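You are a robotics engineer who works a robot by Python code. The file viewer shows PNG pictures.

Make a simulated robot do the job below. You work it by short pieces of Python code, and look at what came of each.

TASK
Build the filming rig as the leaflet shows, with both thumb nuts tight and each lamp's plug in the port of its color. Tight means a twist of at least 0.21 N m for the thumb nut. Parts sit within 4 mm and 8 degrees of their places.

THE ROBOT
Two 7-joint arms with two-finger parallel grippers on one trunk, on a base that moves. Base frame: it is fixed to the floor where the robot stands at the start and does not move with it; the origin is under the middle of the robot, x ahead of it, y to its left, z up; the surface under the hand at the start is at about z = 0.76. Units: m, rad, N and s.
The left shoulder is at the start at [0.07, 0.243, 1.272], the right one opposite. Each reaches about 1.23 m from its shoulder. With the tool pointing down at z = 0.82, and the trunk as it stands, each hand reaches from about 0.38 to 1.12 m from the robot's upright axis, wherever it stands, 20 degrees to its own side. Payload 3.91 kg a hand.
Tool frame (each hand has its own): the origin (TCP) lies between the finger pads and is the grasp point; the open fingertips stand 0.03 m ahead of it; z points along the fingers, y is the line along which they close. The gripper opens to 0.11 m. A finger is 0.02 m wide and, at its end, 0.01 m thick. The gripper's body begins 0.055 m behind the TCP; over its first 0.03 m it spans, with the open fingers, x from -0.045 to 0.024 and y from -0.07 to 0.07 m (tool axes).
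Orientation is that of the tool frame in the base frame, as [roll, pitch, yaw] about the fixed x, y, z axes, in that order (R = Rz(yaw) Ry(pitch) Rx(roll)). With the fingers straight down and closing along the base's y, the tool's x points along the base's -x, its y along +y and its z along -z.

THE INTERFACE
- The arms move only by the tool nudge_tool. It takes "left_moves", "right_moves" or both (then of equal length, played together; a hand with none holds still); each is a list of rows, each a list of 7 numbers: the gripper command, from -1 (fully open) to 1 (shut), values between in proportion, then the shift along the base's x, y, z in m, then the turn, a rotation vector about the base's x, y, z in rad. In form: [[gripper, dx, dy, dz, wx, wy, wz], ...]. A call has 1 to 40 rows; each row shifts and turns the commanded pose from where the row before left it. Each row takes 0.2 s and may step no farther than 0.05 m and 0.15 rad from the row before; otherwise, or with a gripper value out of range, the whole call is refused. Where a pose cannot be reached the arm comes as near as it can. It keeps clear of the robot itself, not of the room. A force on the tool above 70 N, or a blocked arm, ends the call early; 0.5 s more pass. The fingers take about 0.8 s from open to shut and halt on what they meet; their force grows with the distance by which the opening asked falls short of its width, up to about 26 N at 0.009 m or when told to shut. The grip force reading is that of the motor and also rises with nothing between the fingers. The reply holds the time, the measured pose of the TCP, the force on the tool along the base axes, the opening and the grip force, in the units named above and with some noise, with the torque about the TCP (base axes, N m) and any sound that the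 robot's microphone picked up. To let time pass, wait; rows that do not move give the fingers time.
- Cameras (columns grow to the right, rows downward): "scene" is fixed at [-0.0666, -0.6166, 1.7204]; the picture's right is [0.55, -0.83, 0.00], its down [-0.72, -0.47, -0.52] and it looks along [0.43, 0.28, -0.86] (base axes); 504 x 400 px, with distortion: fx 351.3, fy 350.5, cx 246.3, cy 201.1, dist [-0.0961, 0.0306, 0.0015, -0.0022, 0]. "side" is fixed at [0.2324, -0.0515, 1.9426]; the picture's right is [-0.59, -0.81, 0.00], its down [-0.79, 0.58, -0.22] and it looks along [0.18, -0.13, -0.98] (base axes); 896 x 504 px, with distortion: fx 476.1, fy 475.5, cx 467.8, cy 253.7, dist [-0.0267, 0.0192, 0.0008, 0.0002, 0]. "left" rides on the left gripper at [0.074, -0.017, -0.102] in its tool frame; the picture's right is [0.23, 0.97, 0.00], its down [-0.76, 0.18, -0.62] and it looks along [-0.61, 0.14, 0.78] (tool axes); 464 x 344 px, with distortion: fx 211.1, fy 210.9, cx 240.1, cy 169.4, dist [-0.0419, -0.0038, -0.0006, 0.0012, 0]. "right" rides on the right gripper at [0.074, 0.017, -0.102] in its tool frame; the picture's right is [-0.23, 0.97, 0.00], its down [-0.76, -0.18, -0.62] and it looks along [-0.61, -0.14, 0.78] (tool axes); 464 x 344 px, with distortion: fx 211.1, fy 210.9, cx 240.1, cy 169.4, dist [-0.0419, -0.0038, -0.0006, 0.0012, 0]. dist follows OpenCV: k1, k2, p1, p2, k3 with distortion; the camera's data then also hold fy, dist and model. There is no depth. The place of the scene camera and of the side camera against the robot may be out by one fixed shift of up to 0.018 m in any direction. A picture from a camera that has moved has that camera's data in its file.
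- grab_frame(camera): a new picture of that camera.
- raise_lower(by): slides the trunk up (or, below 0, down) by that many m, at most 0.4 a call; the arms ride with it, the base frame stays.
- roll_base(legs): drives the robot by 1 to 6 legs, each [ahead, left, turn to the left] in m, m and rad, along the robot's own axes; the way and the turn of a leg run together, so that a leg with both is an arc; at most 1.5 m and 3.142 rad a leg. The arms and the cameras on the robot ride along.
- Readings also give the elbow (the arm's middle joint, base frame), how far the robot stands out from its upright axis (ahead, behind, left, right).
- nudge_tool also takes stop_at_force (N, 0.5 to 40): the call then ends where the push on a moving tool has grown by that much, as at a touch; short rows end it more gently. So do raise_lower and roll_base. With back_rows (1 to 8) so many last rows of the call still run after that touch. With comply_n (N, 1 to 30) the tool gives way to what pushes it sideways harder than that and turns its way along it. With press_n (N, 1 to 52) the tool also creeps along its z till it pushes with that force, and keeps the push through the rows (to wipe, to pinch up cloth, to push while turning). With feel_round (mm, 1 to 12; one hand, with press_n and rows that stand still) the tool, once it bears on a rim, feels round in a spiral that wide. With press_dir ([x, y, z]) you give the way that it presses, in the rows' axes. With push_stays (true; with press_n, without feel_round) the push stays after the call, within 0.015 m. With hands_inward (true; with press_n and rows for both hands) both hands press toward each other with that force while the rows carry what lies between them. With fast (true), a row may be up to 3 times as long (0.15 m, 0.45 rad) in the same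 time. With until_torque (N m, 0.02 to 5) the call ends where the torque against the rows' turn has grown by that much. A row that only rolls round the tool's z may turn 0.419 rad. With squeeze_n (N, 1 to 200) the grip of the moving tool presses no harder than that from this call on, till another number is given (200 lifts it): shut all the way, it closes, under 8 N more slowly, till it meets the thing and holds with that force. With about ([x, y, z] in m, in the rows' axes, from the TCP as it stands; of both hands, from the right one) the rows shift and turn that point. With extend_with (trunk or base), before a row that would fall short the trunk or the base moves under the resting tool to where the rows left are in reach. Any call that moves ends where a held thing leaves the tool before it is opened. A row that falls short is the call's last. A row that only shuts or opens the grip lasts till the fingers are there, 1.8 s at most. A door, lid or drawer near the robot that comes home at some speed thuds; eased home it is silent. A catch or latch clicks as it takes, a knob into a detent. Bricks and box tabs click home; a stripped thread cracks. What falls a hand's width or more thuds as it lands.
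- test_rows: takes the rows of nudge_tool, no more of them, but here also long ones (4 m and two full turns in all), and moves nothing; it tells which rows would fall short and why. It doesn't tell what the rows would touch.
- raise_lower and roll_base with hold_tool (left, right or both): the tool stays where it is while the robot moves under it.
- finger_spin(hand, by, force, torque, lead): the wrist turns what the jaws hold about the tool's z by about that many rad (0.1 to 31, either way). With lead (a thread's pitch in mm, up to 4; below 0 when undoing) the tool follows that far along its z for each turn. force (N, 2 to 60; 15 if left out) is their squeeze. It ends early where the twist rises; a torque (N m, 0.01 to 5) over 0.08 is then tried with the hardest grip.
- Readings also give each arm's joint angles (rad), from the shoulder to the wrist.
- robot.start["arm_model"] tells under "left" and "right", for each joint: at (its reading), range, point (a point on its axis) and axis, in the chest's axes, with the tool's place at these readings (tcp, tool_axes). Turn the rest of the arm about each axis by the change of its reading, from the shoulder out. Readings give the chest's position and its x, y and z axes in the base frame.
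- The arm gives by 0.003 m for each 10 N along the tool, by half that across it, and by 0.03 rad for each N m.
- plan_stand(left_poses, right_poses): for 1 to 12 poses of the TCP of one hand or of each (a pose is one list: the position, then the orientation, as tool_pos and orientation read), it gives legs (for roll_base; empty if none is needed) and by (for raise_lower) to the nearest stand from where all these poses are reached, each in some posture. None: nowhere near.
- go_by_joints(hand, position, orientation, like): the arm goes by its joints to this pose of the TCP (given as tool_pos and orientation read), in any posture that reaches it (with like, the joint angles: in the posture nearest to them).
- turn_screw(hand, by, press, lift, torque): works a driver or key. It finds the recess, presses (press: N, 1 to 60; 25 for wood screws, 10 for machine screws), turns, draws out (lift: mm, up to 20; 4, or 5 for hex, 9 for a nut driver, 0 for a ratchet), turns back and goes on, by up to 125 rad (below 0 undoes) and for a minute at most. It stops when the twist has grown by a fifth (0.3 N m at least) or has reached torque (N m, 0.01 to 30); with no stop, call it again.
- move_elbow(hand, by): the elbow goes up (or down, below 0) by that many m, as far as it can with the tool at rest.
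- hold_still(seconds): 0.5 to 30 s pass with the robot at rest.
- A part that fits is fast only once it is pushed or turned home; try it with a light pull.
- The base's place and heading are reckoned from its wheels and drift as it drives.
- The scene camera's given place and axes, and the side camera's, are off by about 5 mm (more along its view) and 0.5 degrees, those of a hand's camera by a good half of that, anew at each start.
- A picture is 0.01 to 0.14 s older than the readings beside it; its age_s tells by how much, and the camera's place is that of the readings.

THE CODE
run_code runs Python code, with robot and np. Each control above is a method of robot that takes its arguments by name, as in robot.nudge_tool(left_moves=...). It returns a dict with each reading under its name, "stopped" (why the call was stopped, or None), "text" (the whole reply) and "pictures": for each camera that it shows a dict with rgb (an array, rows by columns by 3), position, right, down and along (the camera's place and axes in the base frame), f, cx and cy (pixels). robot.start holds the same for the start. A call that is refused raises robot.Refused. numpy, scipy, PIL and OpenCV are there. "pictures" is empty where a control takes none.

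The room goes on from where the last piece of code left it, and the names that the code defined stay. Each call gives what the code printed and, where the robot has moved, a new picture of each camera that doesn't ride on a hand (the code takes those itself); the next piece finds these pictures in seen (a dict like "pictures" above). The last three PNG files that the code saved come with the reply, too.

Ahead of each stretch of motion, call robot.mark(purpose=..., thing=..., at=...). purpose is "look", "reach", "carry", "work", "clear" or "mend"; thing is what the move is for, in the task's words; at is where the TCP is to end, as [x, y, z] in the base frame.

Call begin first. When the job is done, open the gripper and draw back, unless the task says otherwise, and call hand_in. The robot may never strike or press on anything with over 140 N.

Request:
begin()

```text
The code runs in /workdir/runs/start0.
t: 0.0
left_tool_pos: [0.6397, 0.0368, 1.0095]
left_orientation: [3.141, -0.002, 3.141]
left_force: [-0.6, 0.9, 0.3]
left_torque: [0.0, 0.01, -0.03]
left_grip_width: 0.1099
left_gripper_force: 0.1
left_joint angles: [1.005, 0.524, -1.056, 2.059, 1.206, -1.957, 1.335]
left_elbow: [0.4885, 0.4871, 1.0315]
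right_tool_pos: [0.5833, -0.4886, 1.0211]
right_orientation: [3.141, -0.003, -3.141]
right_force: [0.2, -0.4, -0.2]
right_torque: [0.0, -0.01, 0.01]
right_grip_width: 0.1098
right_gripper_force: 0.1
right_joint angles: [0.353, 1.26, -0.298, 2.147, 1.354, -1.782, 0.653]
right_elbow: [0.1647, -0.7531, 1.1186]
trunk travel left (down, up): [-0.717, 0.223]
robot x, y, heading: [-0.0039, 0.0019, 0.004]
stands out: [0.695, 0.27, 0.574, 0.853]
chest position: [0.011, -0.0025, 1.271]
chest axes: [[1.0, 0.0, -0.0078], [0.0, 1.0, 0.0029], [0.0078, -0.0029, 1.0]]
at 0 s; pictures: scene, side
```

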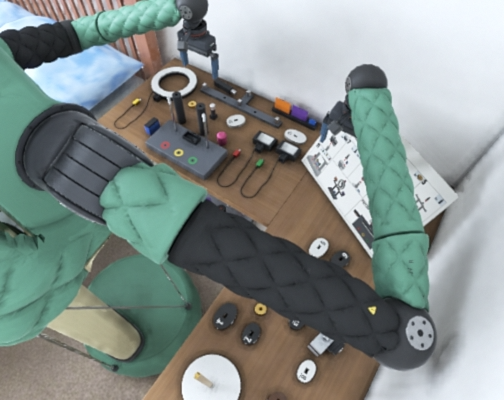

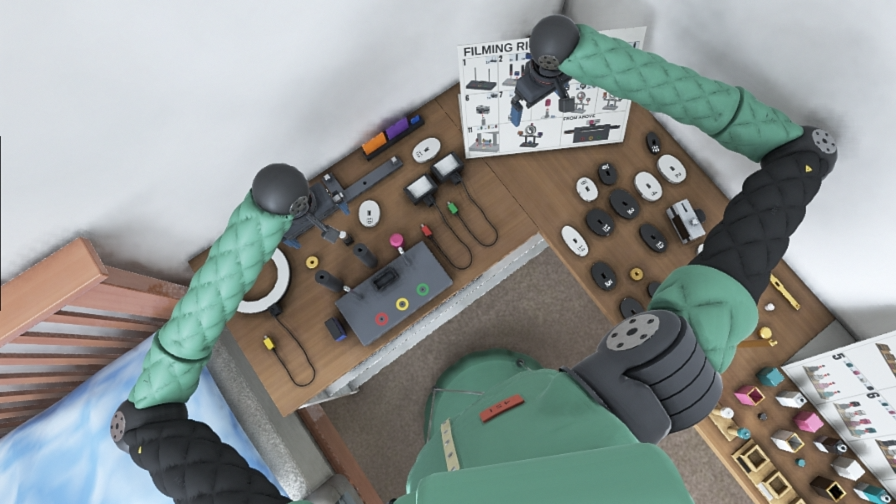

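```python
import numpy as np, cv2
from PIL import Image
print(robot.start.keys())
print(robot.start['arm_model'])
P={}
for c in ['left','right','side','scene']:
    r=robot.grab_frame(camera=c)
    P[c]=r['pictures'][c]
    print(c,{k:v for k,v in P[c].items() if k!='rgb'})
def save(a,name,s=1,box=None):
    if box is not None:
        a=a[box[1]:box[3],box[0]:box[2]]
    im=Image.fromarray(a)
    if s!=1: im=im.resize((int(im.width*s),int(im.height*s)),Image.BICUBIC)
    im.save(name)
save(P['left']['rgb'],'l.png',2.5)
save(P['right']['rgb'],'r.png',2.5)
save(P['side']['rgb'],'s.png',5,(445,15,665,175))
```

```text
dict_keys(['stopped', 'text', 't', 'left_tool_pos', 'left_orientation', 'left_force', 'left_torque', 'left_grip_width', 'left_gripper_force', 'left_joint angles', 'left_elbow', 'right_tool_pos', 'right_orientation', 'right_force', 'right_torque', 'right_grip_width', 'right_gripper_force', 'right_joint angles', 'right_elbow', 'trunk travel left (down, up)', 'robot x, y, heading', 'stands out', 'chest position', 'chest axes', 'pictures', 'arm_model'])
{'left': {'at': [1.00514, 0.52395, -1.05592, 2.05984, 1.20655, -1.95599, 1.33448], 'range': [[-1.15192, 2.96706], [-0.40143, 2.56563], [-2.56563, 2.56563], [0.03491, 2.51327], [-2.86234, 2.86234], [-2.00713, 2.00713], [-3.00197, 3.00197]], 'point': [[0.0601, 0.1595, 0.0008], [0.0601, 0.2462, 0.0005], [0.1793, 0.3271, -0.0741], [0.4808, 0.488, -0.2411], [0.5496, 0.3476, -0.1917], [0.6212, 0.0424, -0.0615], [0.622, 0.0421, -0.1165]], 'axis': [[0.0, -1.0, 0.0029], [0.5294, 0.0024, 0.8484], [-0.7346, -0.4989, 0.4598], [-0.2517, -0.4289, -0.8676], [-0.2111, 0.8992, -0.3833], [-0.9722, -0.2338, -0.0129], [-0.0145, 0.005, 0.9999]], 'slides': [False, False, False, False, False, False, False], 'tcp': [0.624, 0.0414, -0.2515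], 'tool_axes': [[-0.9999, 0.0004, -0.0145], [0.0005, 1.0, -0.005], [0.0145, -0.005, -0.9999]]}, 'right': {'at': [0.35273, 1.25926, -0.29932, 2.14728, 1.35438, -1.78181, 0.6531], 'range': [[-1.15192, 2.96706], [-0.40143, 2.56563], [-2.56563, 2.56563], [0.03491, 2.51327], [-2.86234, 2.86234], [-2.00713, 2.00713], [-3.00197, 3.00197]], 'point': [[0.0601, -0.1522, 0.0017], [0.0601, -0.2388, 0.0019], [0.0777, -0.3934, -0.0442], [0.1554, -0.7507, -0.1489], [0.3025, -0.6834, -0.1216], [0.5652, -0.4814, -0.0479], [0.5659, -0.4817, -0.1029]], 'axis': [[0.0, -1.0, 0.0029], [-0.9357, -0.001, -0.3528], [0.1081, -0.9527, -0.284], [-0.045, -0.2901, 0.9559], [0.7737, 0.5952, 0.2171], [0.6075, -0.7942, 0.0123], [0.0137, -0.005, -0.9999]], 'slides': [False, False, False, False, False, False, False], 'tcp': [0.5678, -0.4823, -0.2379], 'tool_axes': [[-0.9999, 0.0001, -0.0137], [0.0001, 1.0, -0.005], [0.0137, -0.005, -0.9999]]}}
left {'position': array([0.5668, 0.02  , 1.1131]), 'right': array([-0.2267,  0.9739,  0.0015]), 'down': array([0.7624, 0.1765, 0.6226]), 'along': array([ 0.6062,  0.1423, -0.7826]), 'f': 211.1, 'cx': 240.1, 'cy': 169.4, 'fy': 210.9, 'dist': array([-0.0419, -0.0038, -0.0006,  0.0012,  0.    ]), 'model': 'radial', 'age_s': 0.105}
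right {'position': array([ 0.5103, -0.4723,  1.1232]), 'right': array([ 2.278e-01,  9.737e-01, -4.000e-04]), 'down': array([ 0.7629, -0.1781,  0.6214]), 'along': array([ 0.605 , -0.1418, -0.7835]), 'f': 211.1, 'cx': 240.1, 'cy': 169.4, 'fy': 210.9, 'dist': array([-0.0419, -0.0038, -0.0006,  0.0012,  0.    ]), 'model': 'radial', 'age_s': 0.105}
side {'position': array([ 0.2324, -0.0515,  1.9426]), 'right': array([-0.592 , -0.8059,  0.    ]), 'down': array([-0.7862,  0.5775, -0.2198]), 'along': array([ 0.1772, -0.1301, -0.9755]), 'f': 476.1, 'cx': 467.8, 'cy': 253.7, 'fy': 475.5, 'dist': array([-0.0267,  0.0192,  0.0008,  0.0002,  0.    ]), 'model': 'radial', 'age_s': 0.11}
scene {'position': array([-0.0666, -0.6166,  1.7204]), 'right': array([ 0.5513, -0.8343,  0.    ]), 'down': array([-0.7151, -0.4725, -0.5151]), 'along': array([ 0.4297,  0.2839, -0.8572]), 'f': 351.3, 'cx': 246.3, 'cy': 201.1, 'fy': 350.5, 'dist': array([-0.0961,  0.0306,  0.0015, -0.0022,  0.    ]), 'model': 'radial', 'age_s': 0.117}
at 0 s; pictures: l.png, r.png, s.png
```

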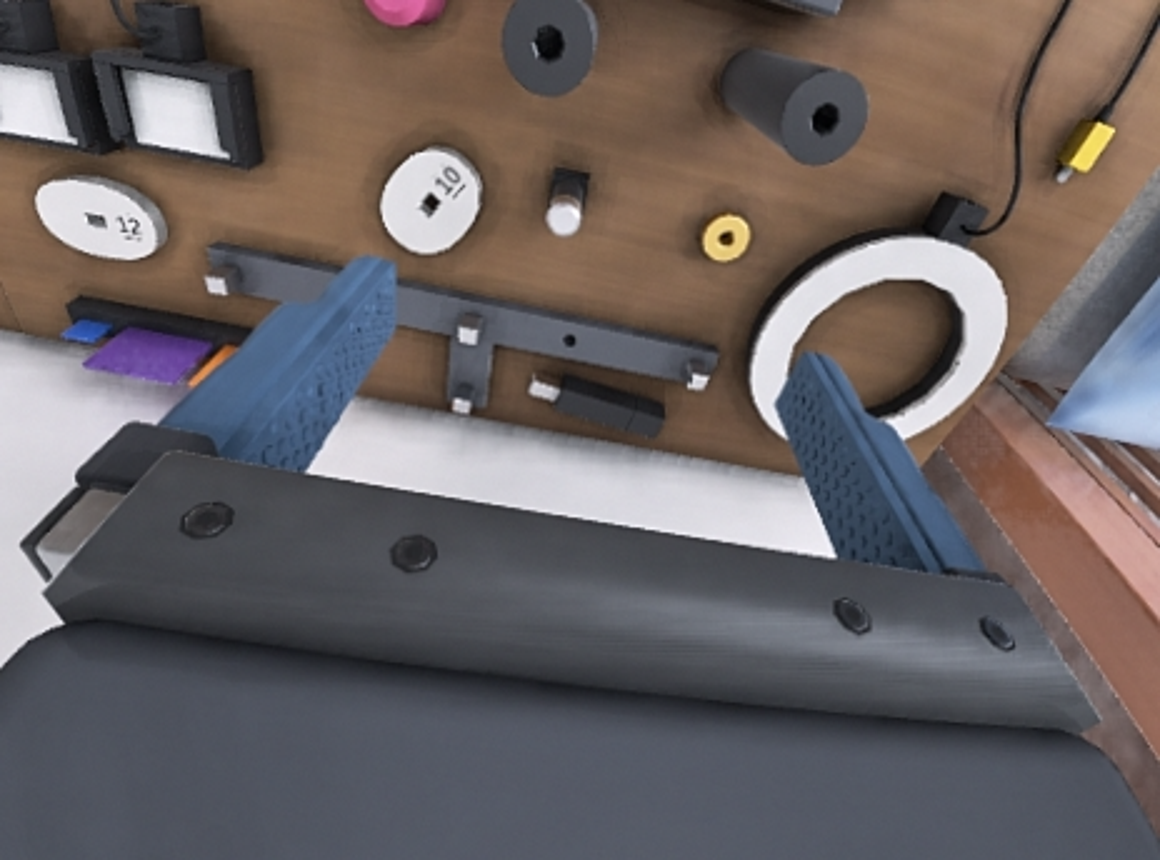

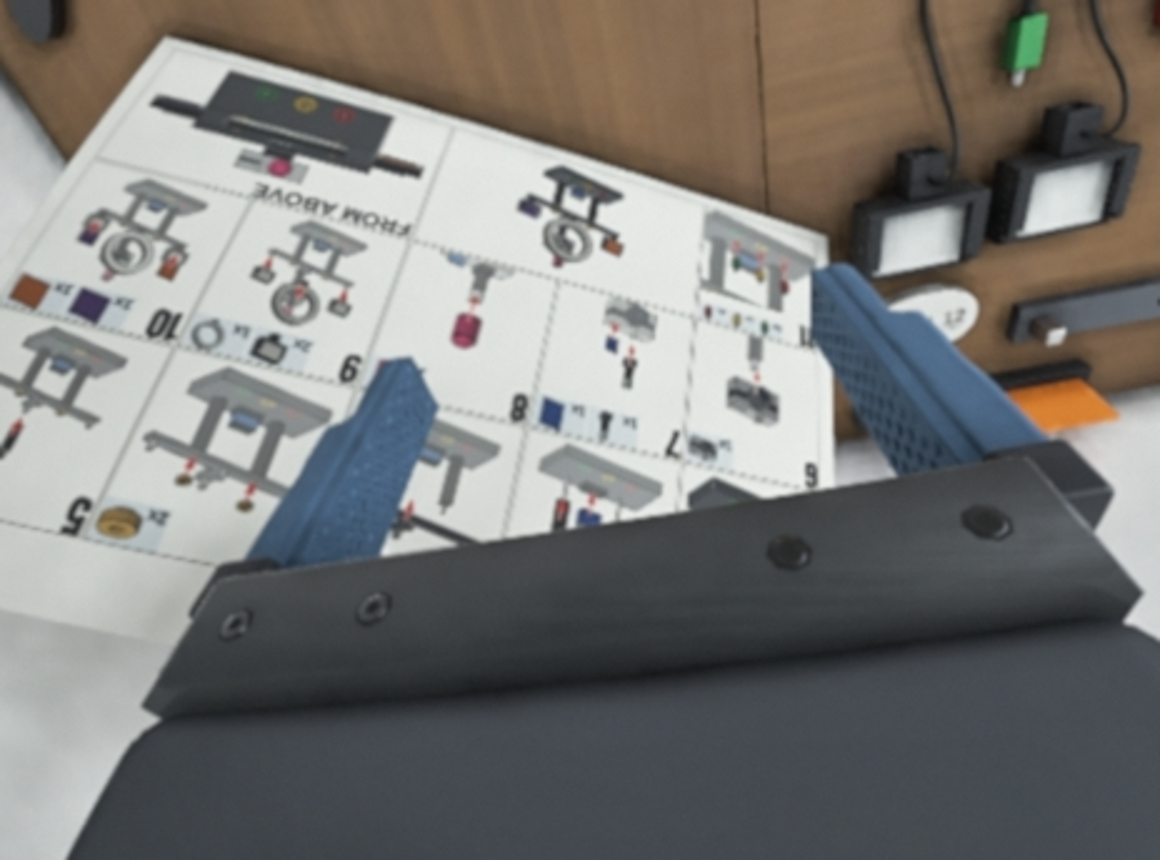

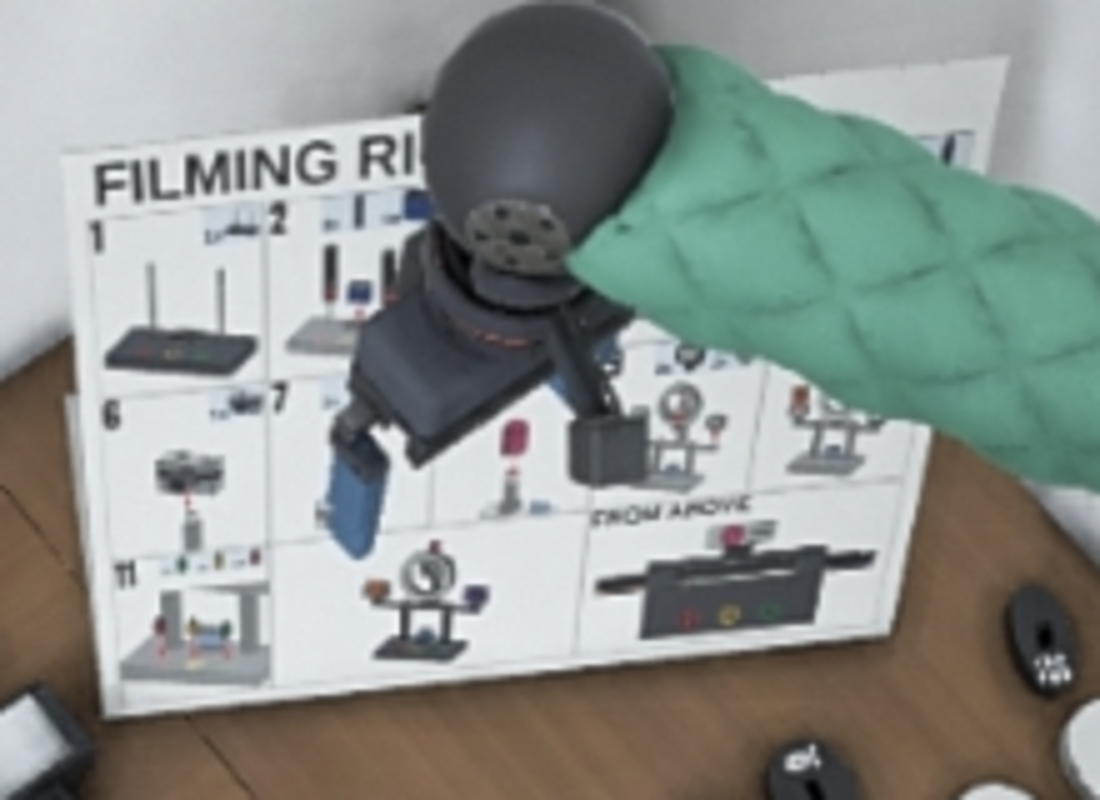

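```python
def grab(c,n=1):
    acc=None
    for i in range(n):
        p=robot.grab_frame(camera=c)['pictures'][c]
        a=p['rgb'].astype(np.float32)
        acc=a if acc is None else acc+a
    p=dict(p); p['rgb']=np.clip(acc/n+0.5,0,255).astype(np.uint8)
    return p
def save(a,name,s=1,box=None,rot=False):
    if isinstance(a,dict): a=a['rgb']
    if box is not None:
        a=a[box[1]:box[3],box[0]:box[2]]
    im=Image.fromarray(np.ascontiguousarray(a))
    if s!=1: im=im.resize((int(im.width*s),int(im.height*s)),Image.LANCZOS)
    if rot: im=im.rotate(180)
    im.save(name)
S0=grab('side',6); C0=grab('scene',6); R0=grab('right',6); L0=grab('left',6)
save(S0,'s.png',4.5,(220,90,540,400))
save(C0,'c.png',6,(100,40,330,220))
save(R0,'r.png',4,(0,0,350,240),rot=True)
```

```text
at 0 s; pictures: s.png, c.png, r.png
```

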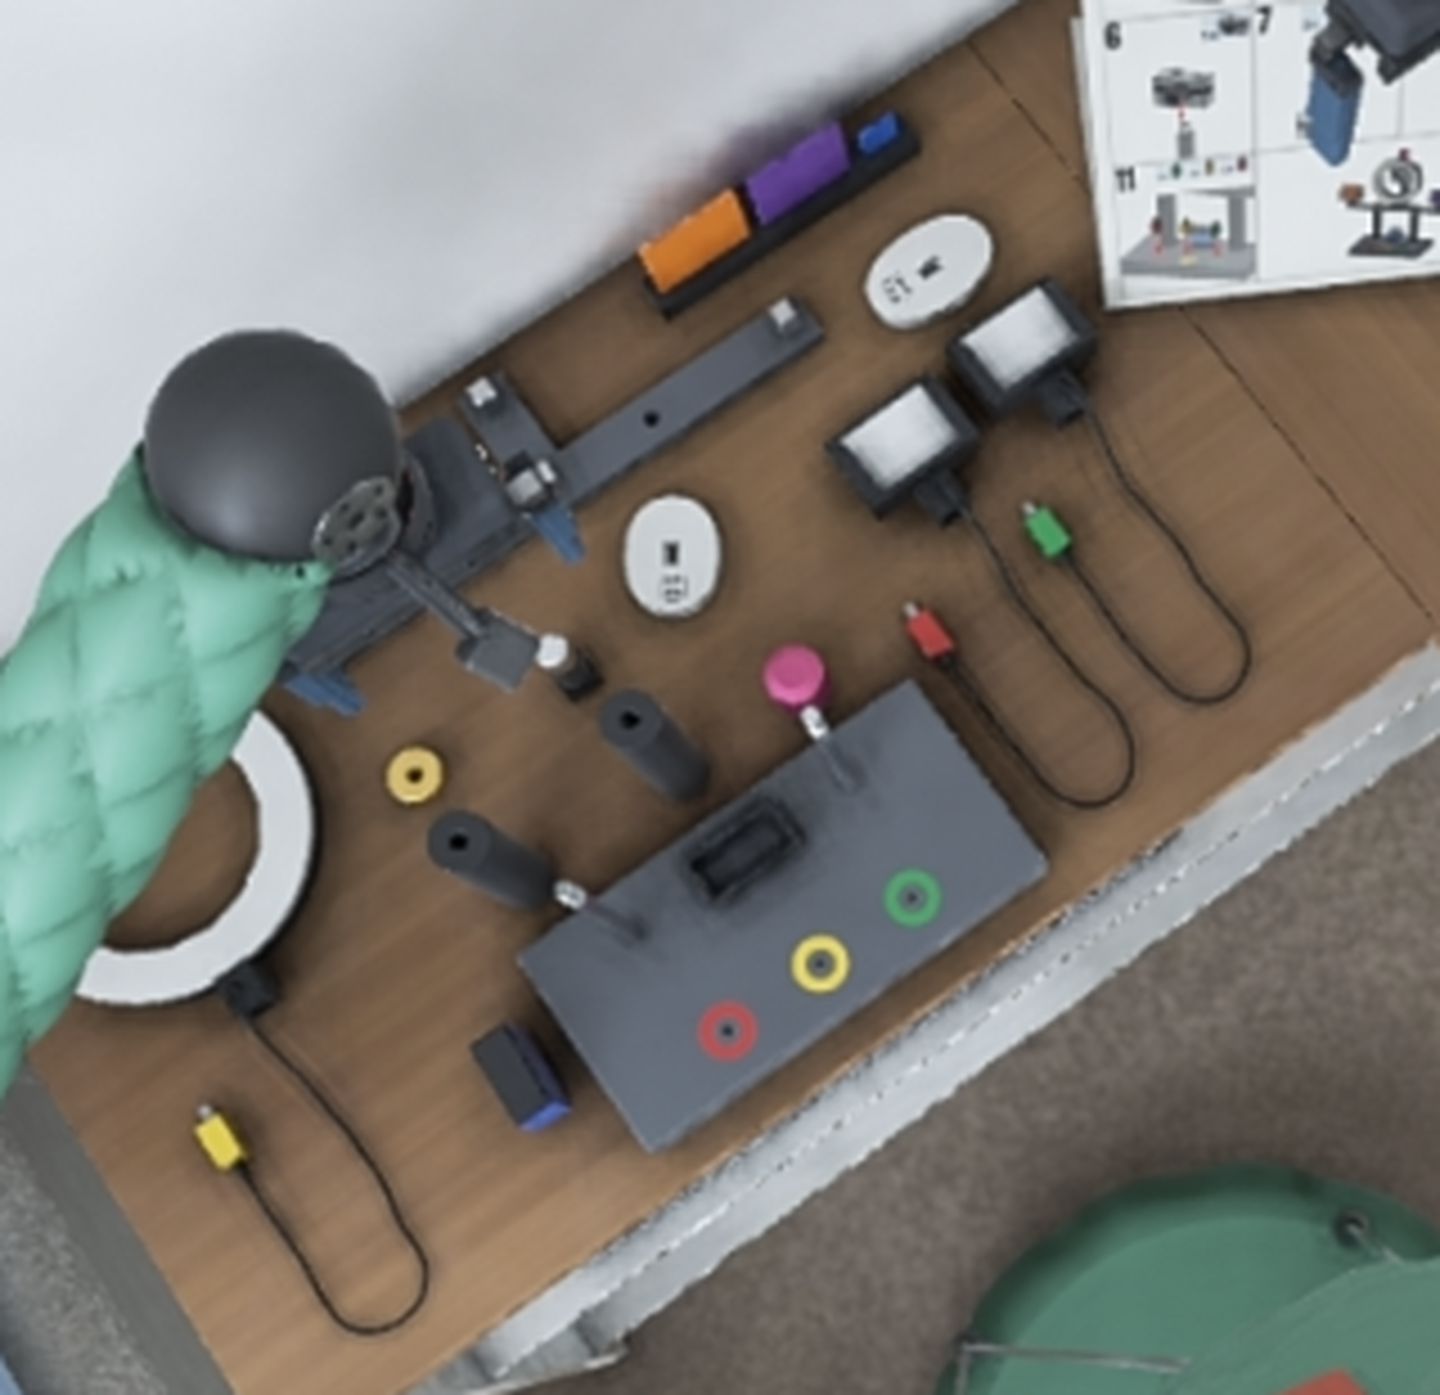

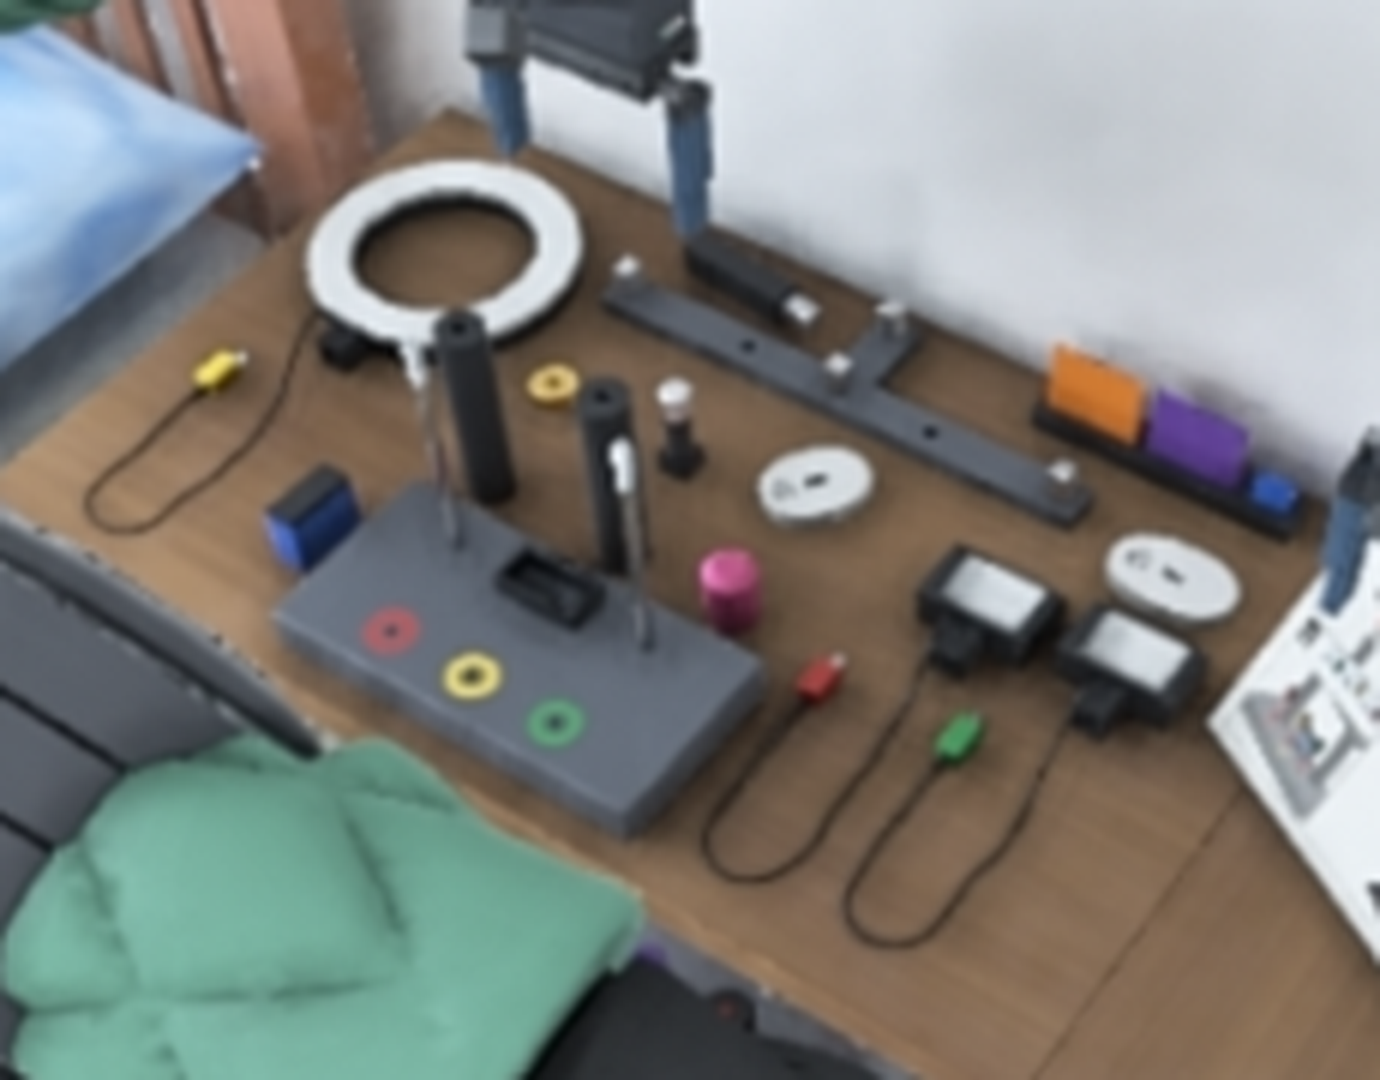

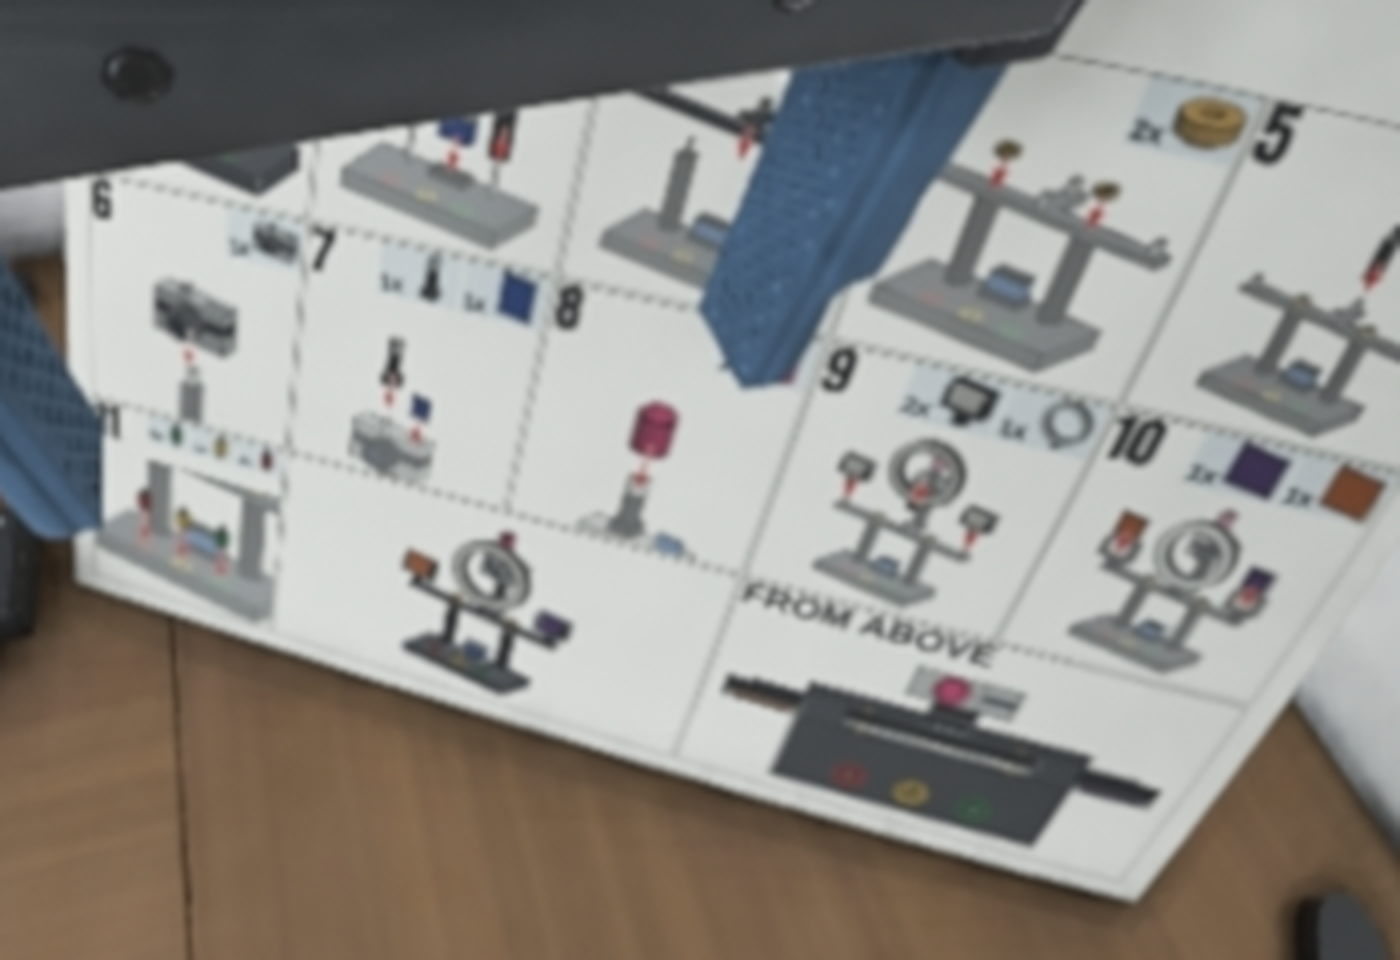

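```python
from scipy.spatial.transform import Rotation as Rot
def Kd(p):
    return np.array([[p['f'],0,p['cx']],[0,p.get('fy',p['f']),p['cy']],[0,0,1.]]),np.array(p['dist'],float)
def Rc(p): return np.array([p['right'],p['down'],p['along']],float)
def ray(p,u,v):
    K,d=Kd(p)
    x=cv2.undistortPointsIter(np.array([[[u,v]]],float),K,d,None,None,(3,50,1e-10))[0,0]
    r=Rc(p).T@np.array([x[0],x[1],1]); return r/np.linalg.norm(r)
def onz(p,u,v,z):
    r=ray(p,u,v); o=np.array(p['position']); return o+r*(z-o[2])/r[2]
def onplane(p,u,v,p0,n):
    r=ray(p,u,v); o=np.array(p['position']); return o+r*np.dot(np.array(p0)-o,n)/np.dot(r,n)
def proj(p,X):
    X=np.array(X,float); sh=X.shape
    K,d=Kd(p); Y=(X.reshape(-1,3)-p['position'])@Rc(p).T
    x=Y[:,0]/Y[:,2]; y=Y[:,1]/Y[:,2]; r2=x*x+y*y
    k=1+d[0]*r2+d[1]*r2*r2+d[4]*r2**3
    xx=x*k+2*d[2]*x*y+d[3]*(r2+2*x*x); yy=y*k+d[2]*(r2+2*y*y)+2*d[3]*x*y
    uv=np.stack([K[0,0]*xx+K[0,2],K[1,1]*yy+K[1,2]],1)
    uv[(Y[:,2]<=0)|(r2>4)]=-1e4
    return uv.reshape(sh[:-1]+(2,))
def tri(obs):
    A=np.zeros((3,3));b=np.zeros(3)
    for p,u,v in obs:
        r=ray(p,u,v); M=np.eye(3)-np.outer(r,r); A+=M; b+=M@p['position']
    X=np.linalg.solve(A,b)
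    return X,[np.round(proj(p,X)-[u,v],1) for p,u,v in obs]
def ortho(p,z,xr,yr,res=0.0005,grid=0.05,name=None):
    # up = +x, left = +y
    xs=np.arange(xr[1],xr[0],-res); ys=np.arange(yr[1],yr[0],-res)
    X=np.stack(np.broadcast_arrays(xs[:,None],ys[None,:],z),-1)
    uv=proj(p,X).astype(np.float32)
    im=cv2.remap(p['rgb'],uv[...,0],uv[...,1],cv2.INTER_CUBIC)
    if grid:
        ov=im.copy()
        for x in np.arange(np.ceil(xr[0]/grid)*grid,xr[1],grid):
            i=int(round((xr[1]-x)/res)); cv2.line(ov,(0,i),(im.shape[1],i),(0,255,255),1); cv2.putText(im,'%.3f'%x,(2,i-2),0,0.45,(255,255,0),1);cv2.putText(ov,'%.3f'%x,(2,i-2),0,0.45,(255,255,0),1)
        for y in np.arange(np.ceil(yr[0]/grid)*grid,yr[1],grid):
            j=int(round((yr[1]-y)/res)); cv2.line(ov,(j,0),(j,im.shape[0]),(0,255,255),1); cv2.putText(im,'%.3f'%y,(j+2,12),0,0.45,(255,255,0),1);cv2.putText(ov,'%.3f'%y,(j+2,12),0,0.45,(255,255,0),1)
        im=cv2.addWeighted(im,0.7,ov,0.3,0)
    if name: Image.fromarray(im).save(name)
    return im
np.set_printoptions(precision=4,suppress=True,linewidth=160)
ortho(S0,0.76,(0.25,0.85),(-0.45,0.45),0.0006,name='o1.png')
save(S0,'s.png',6,(550,120,760,330))
save(C0,'c.png',6,(190,220,380,400))
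```

```text
at 0 s; pictures: o1.png, s.png, c.png
```

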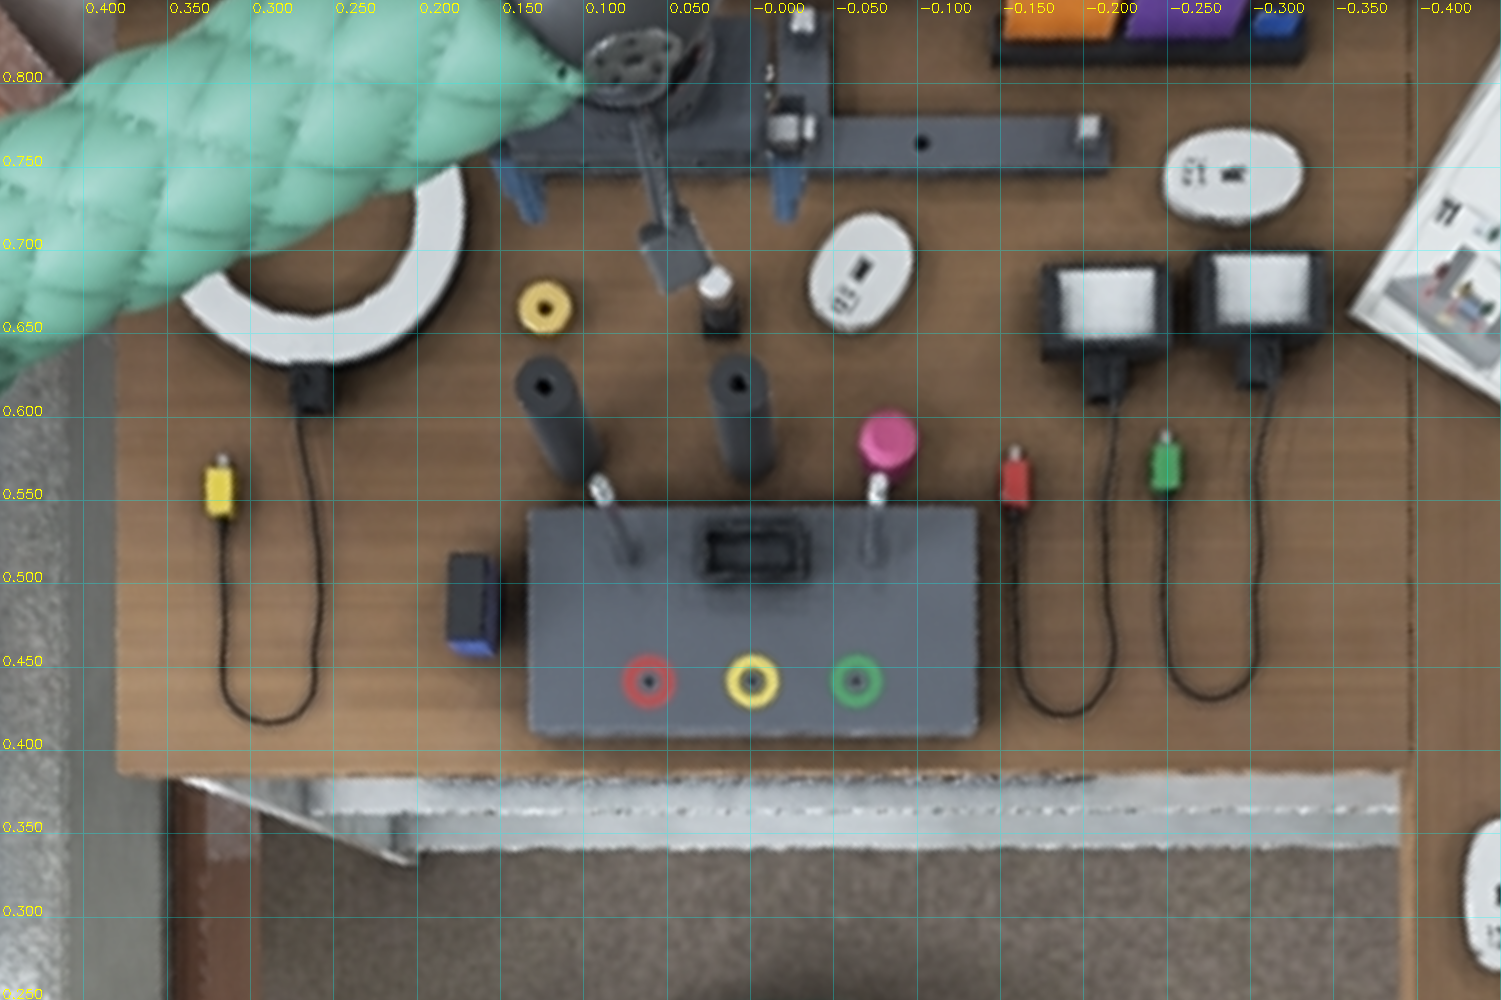

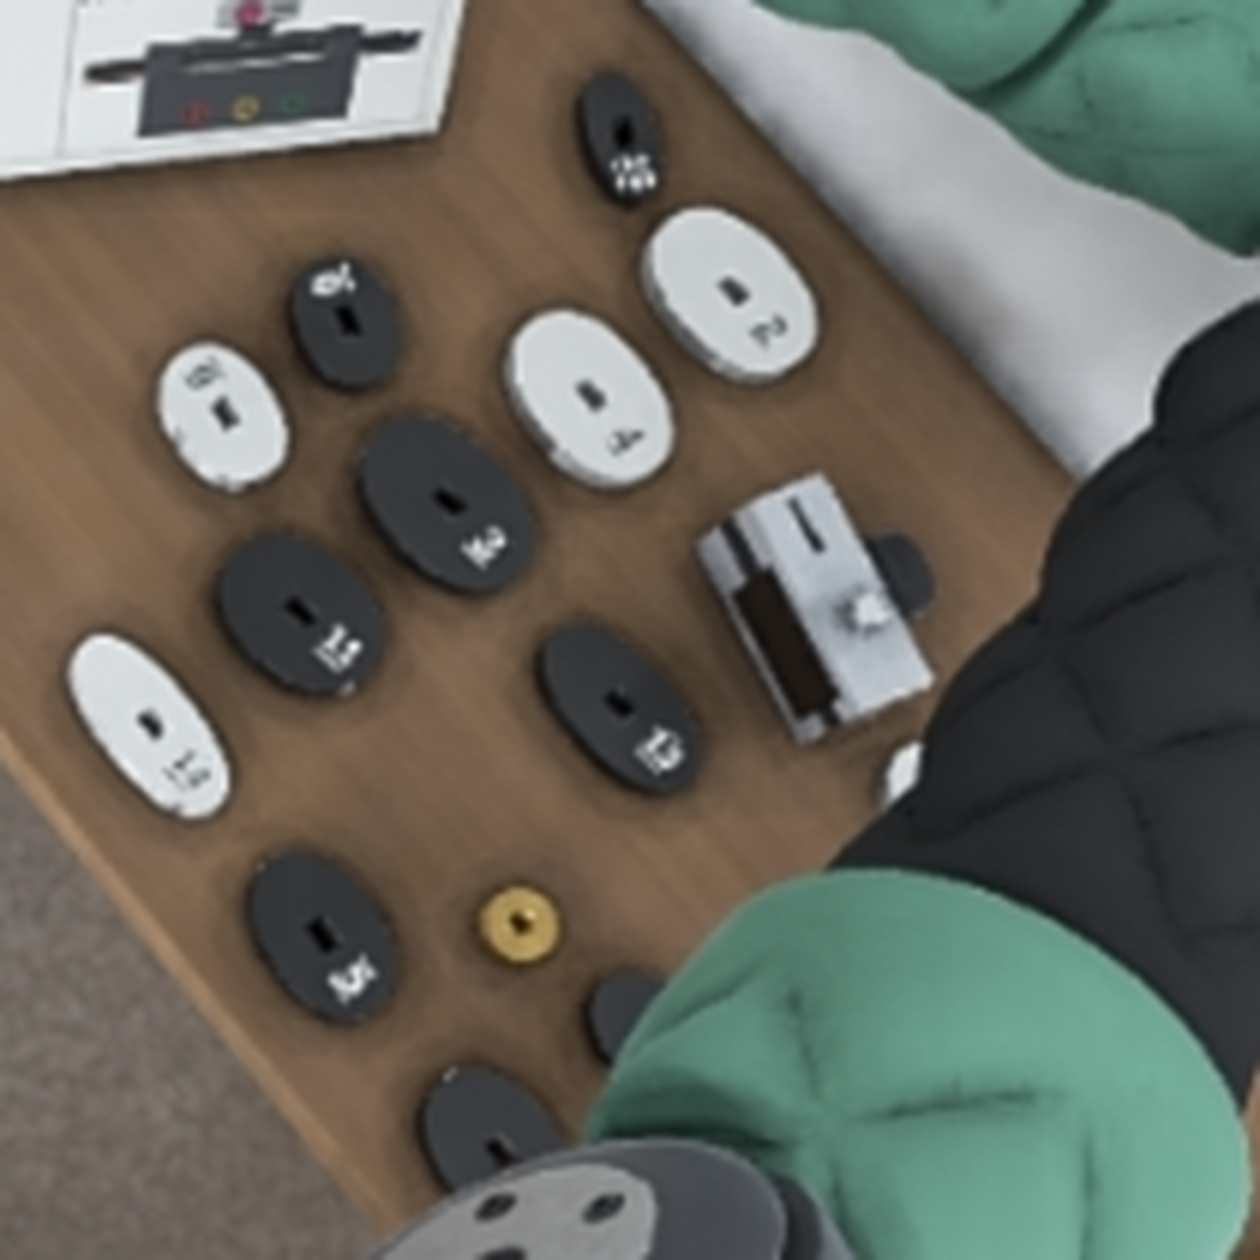

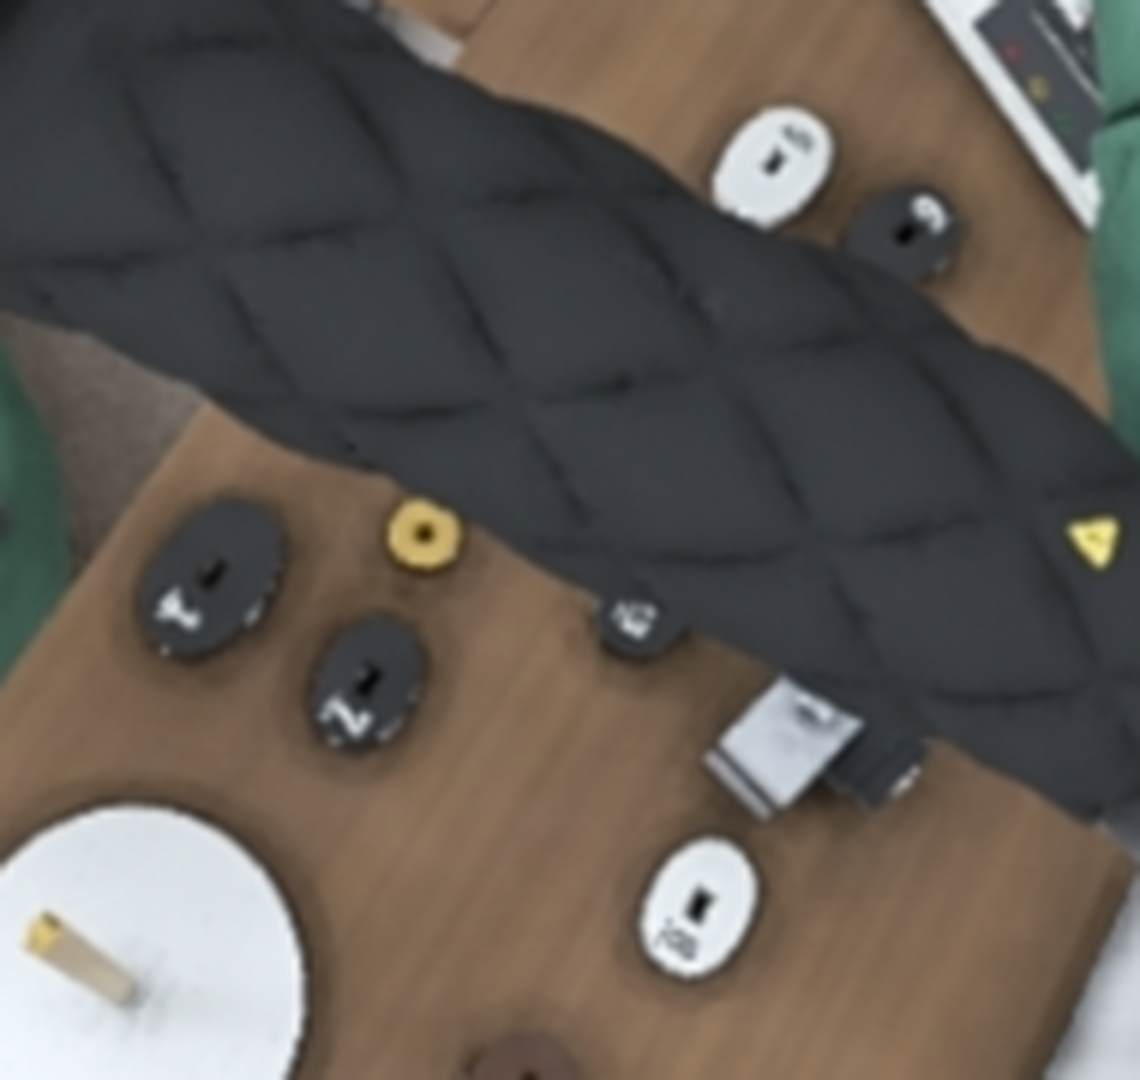

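```python
ortho(S0,0.76,(-0.1,0.95),(-0.95,0.45),0.001,grid=0.1,name='o1.png')
ortho(L0,0.76,(0.5,0.9),(-0.3,0.4),0.0005,name='o2.png')
ortho(C0,0.76,(0.35,0.9),(-0.4,0.4),0.0006,name='o3.png')
# leaflet corners
for nm,o in dict(bl=[(S0,445+105/5,15+717/5),(R0,350-78/4,240-583/4),(C0,100+1208/6,40+722/6)],
                 br=[(S0,445+890/5,15+635/5),(R0,350-1133/4,240-903/4)]).items():
    print(nm,tri(o))
print(onz(S0,445+105/5,15+717/5,0.76),onz(S0,445+890/5,15+635/5,0.76))
print(tri([(S0,445+63/5,15+153/5),(C0,331,125)]))
```

```text
bl (array([ 0.6592, -0.3587,  0.7637]), [array([-0.1,  0.1]), array([-5.4, -1.1]), array([-1.4, -2.1])])
br (array([ 0.4514, -0.7382,  0.7375]), [array([-1. ,  1.4]), array([-2.4,  1.6])])
[ 0.6606 -0.36    0.76  ] [ 0.4488 -0.7303  0.76  ]
(array([ 0.7839, -0.4354,  0.9273]), [array([ 3.1, 28.3]), array([ 15.3, -13.5])])
at 0 s; pictures: o1.png, o2.png, o3.png
```

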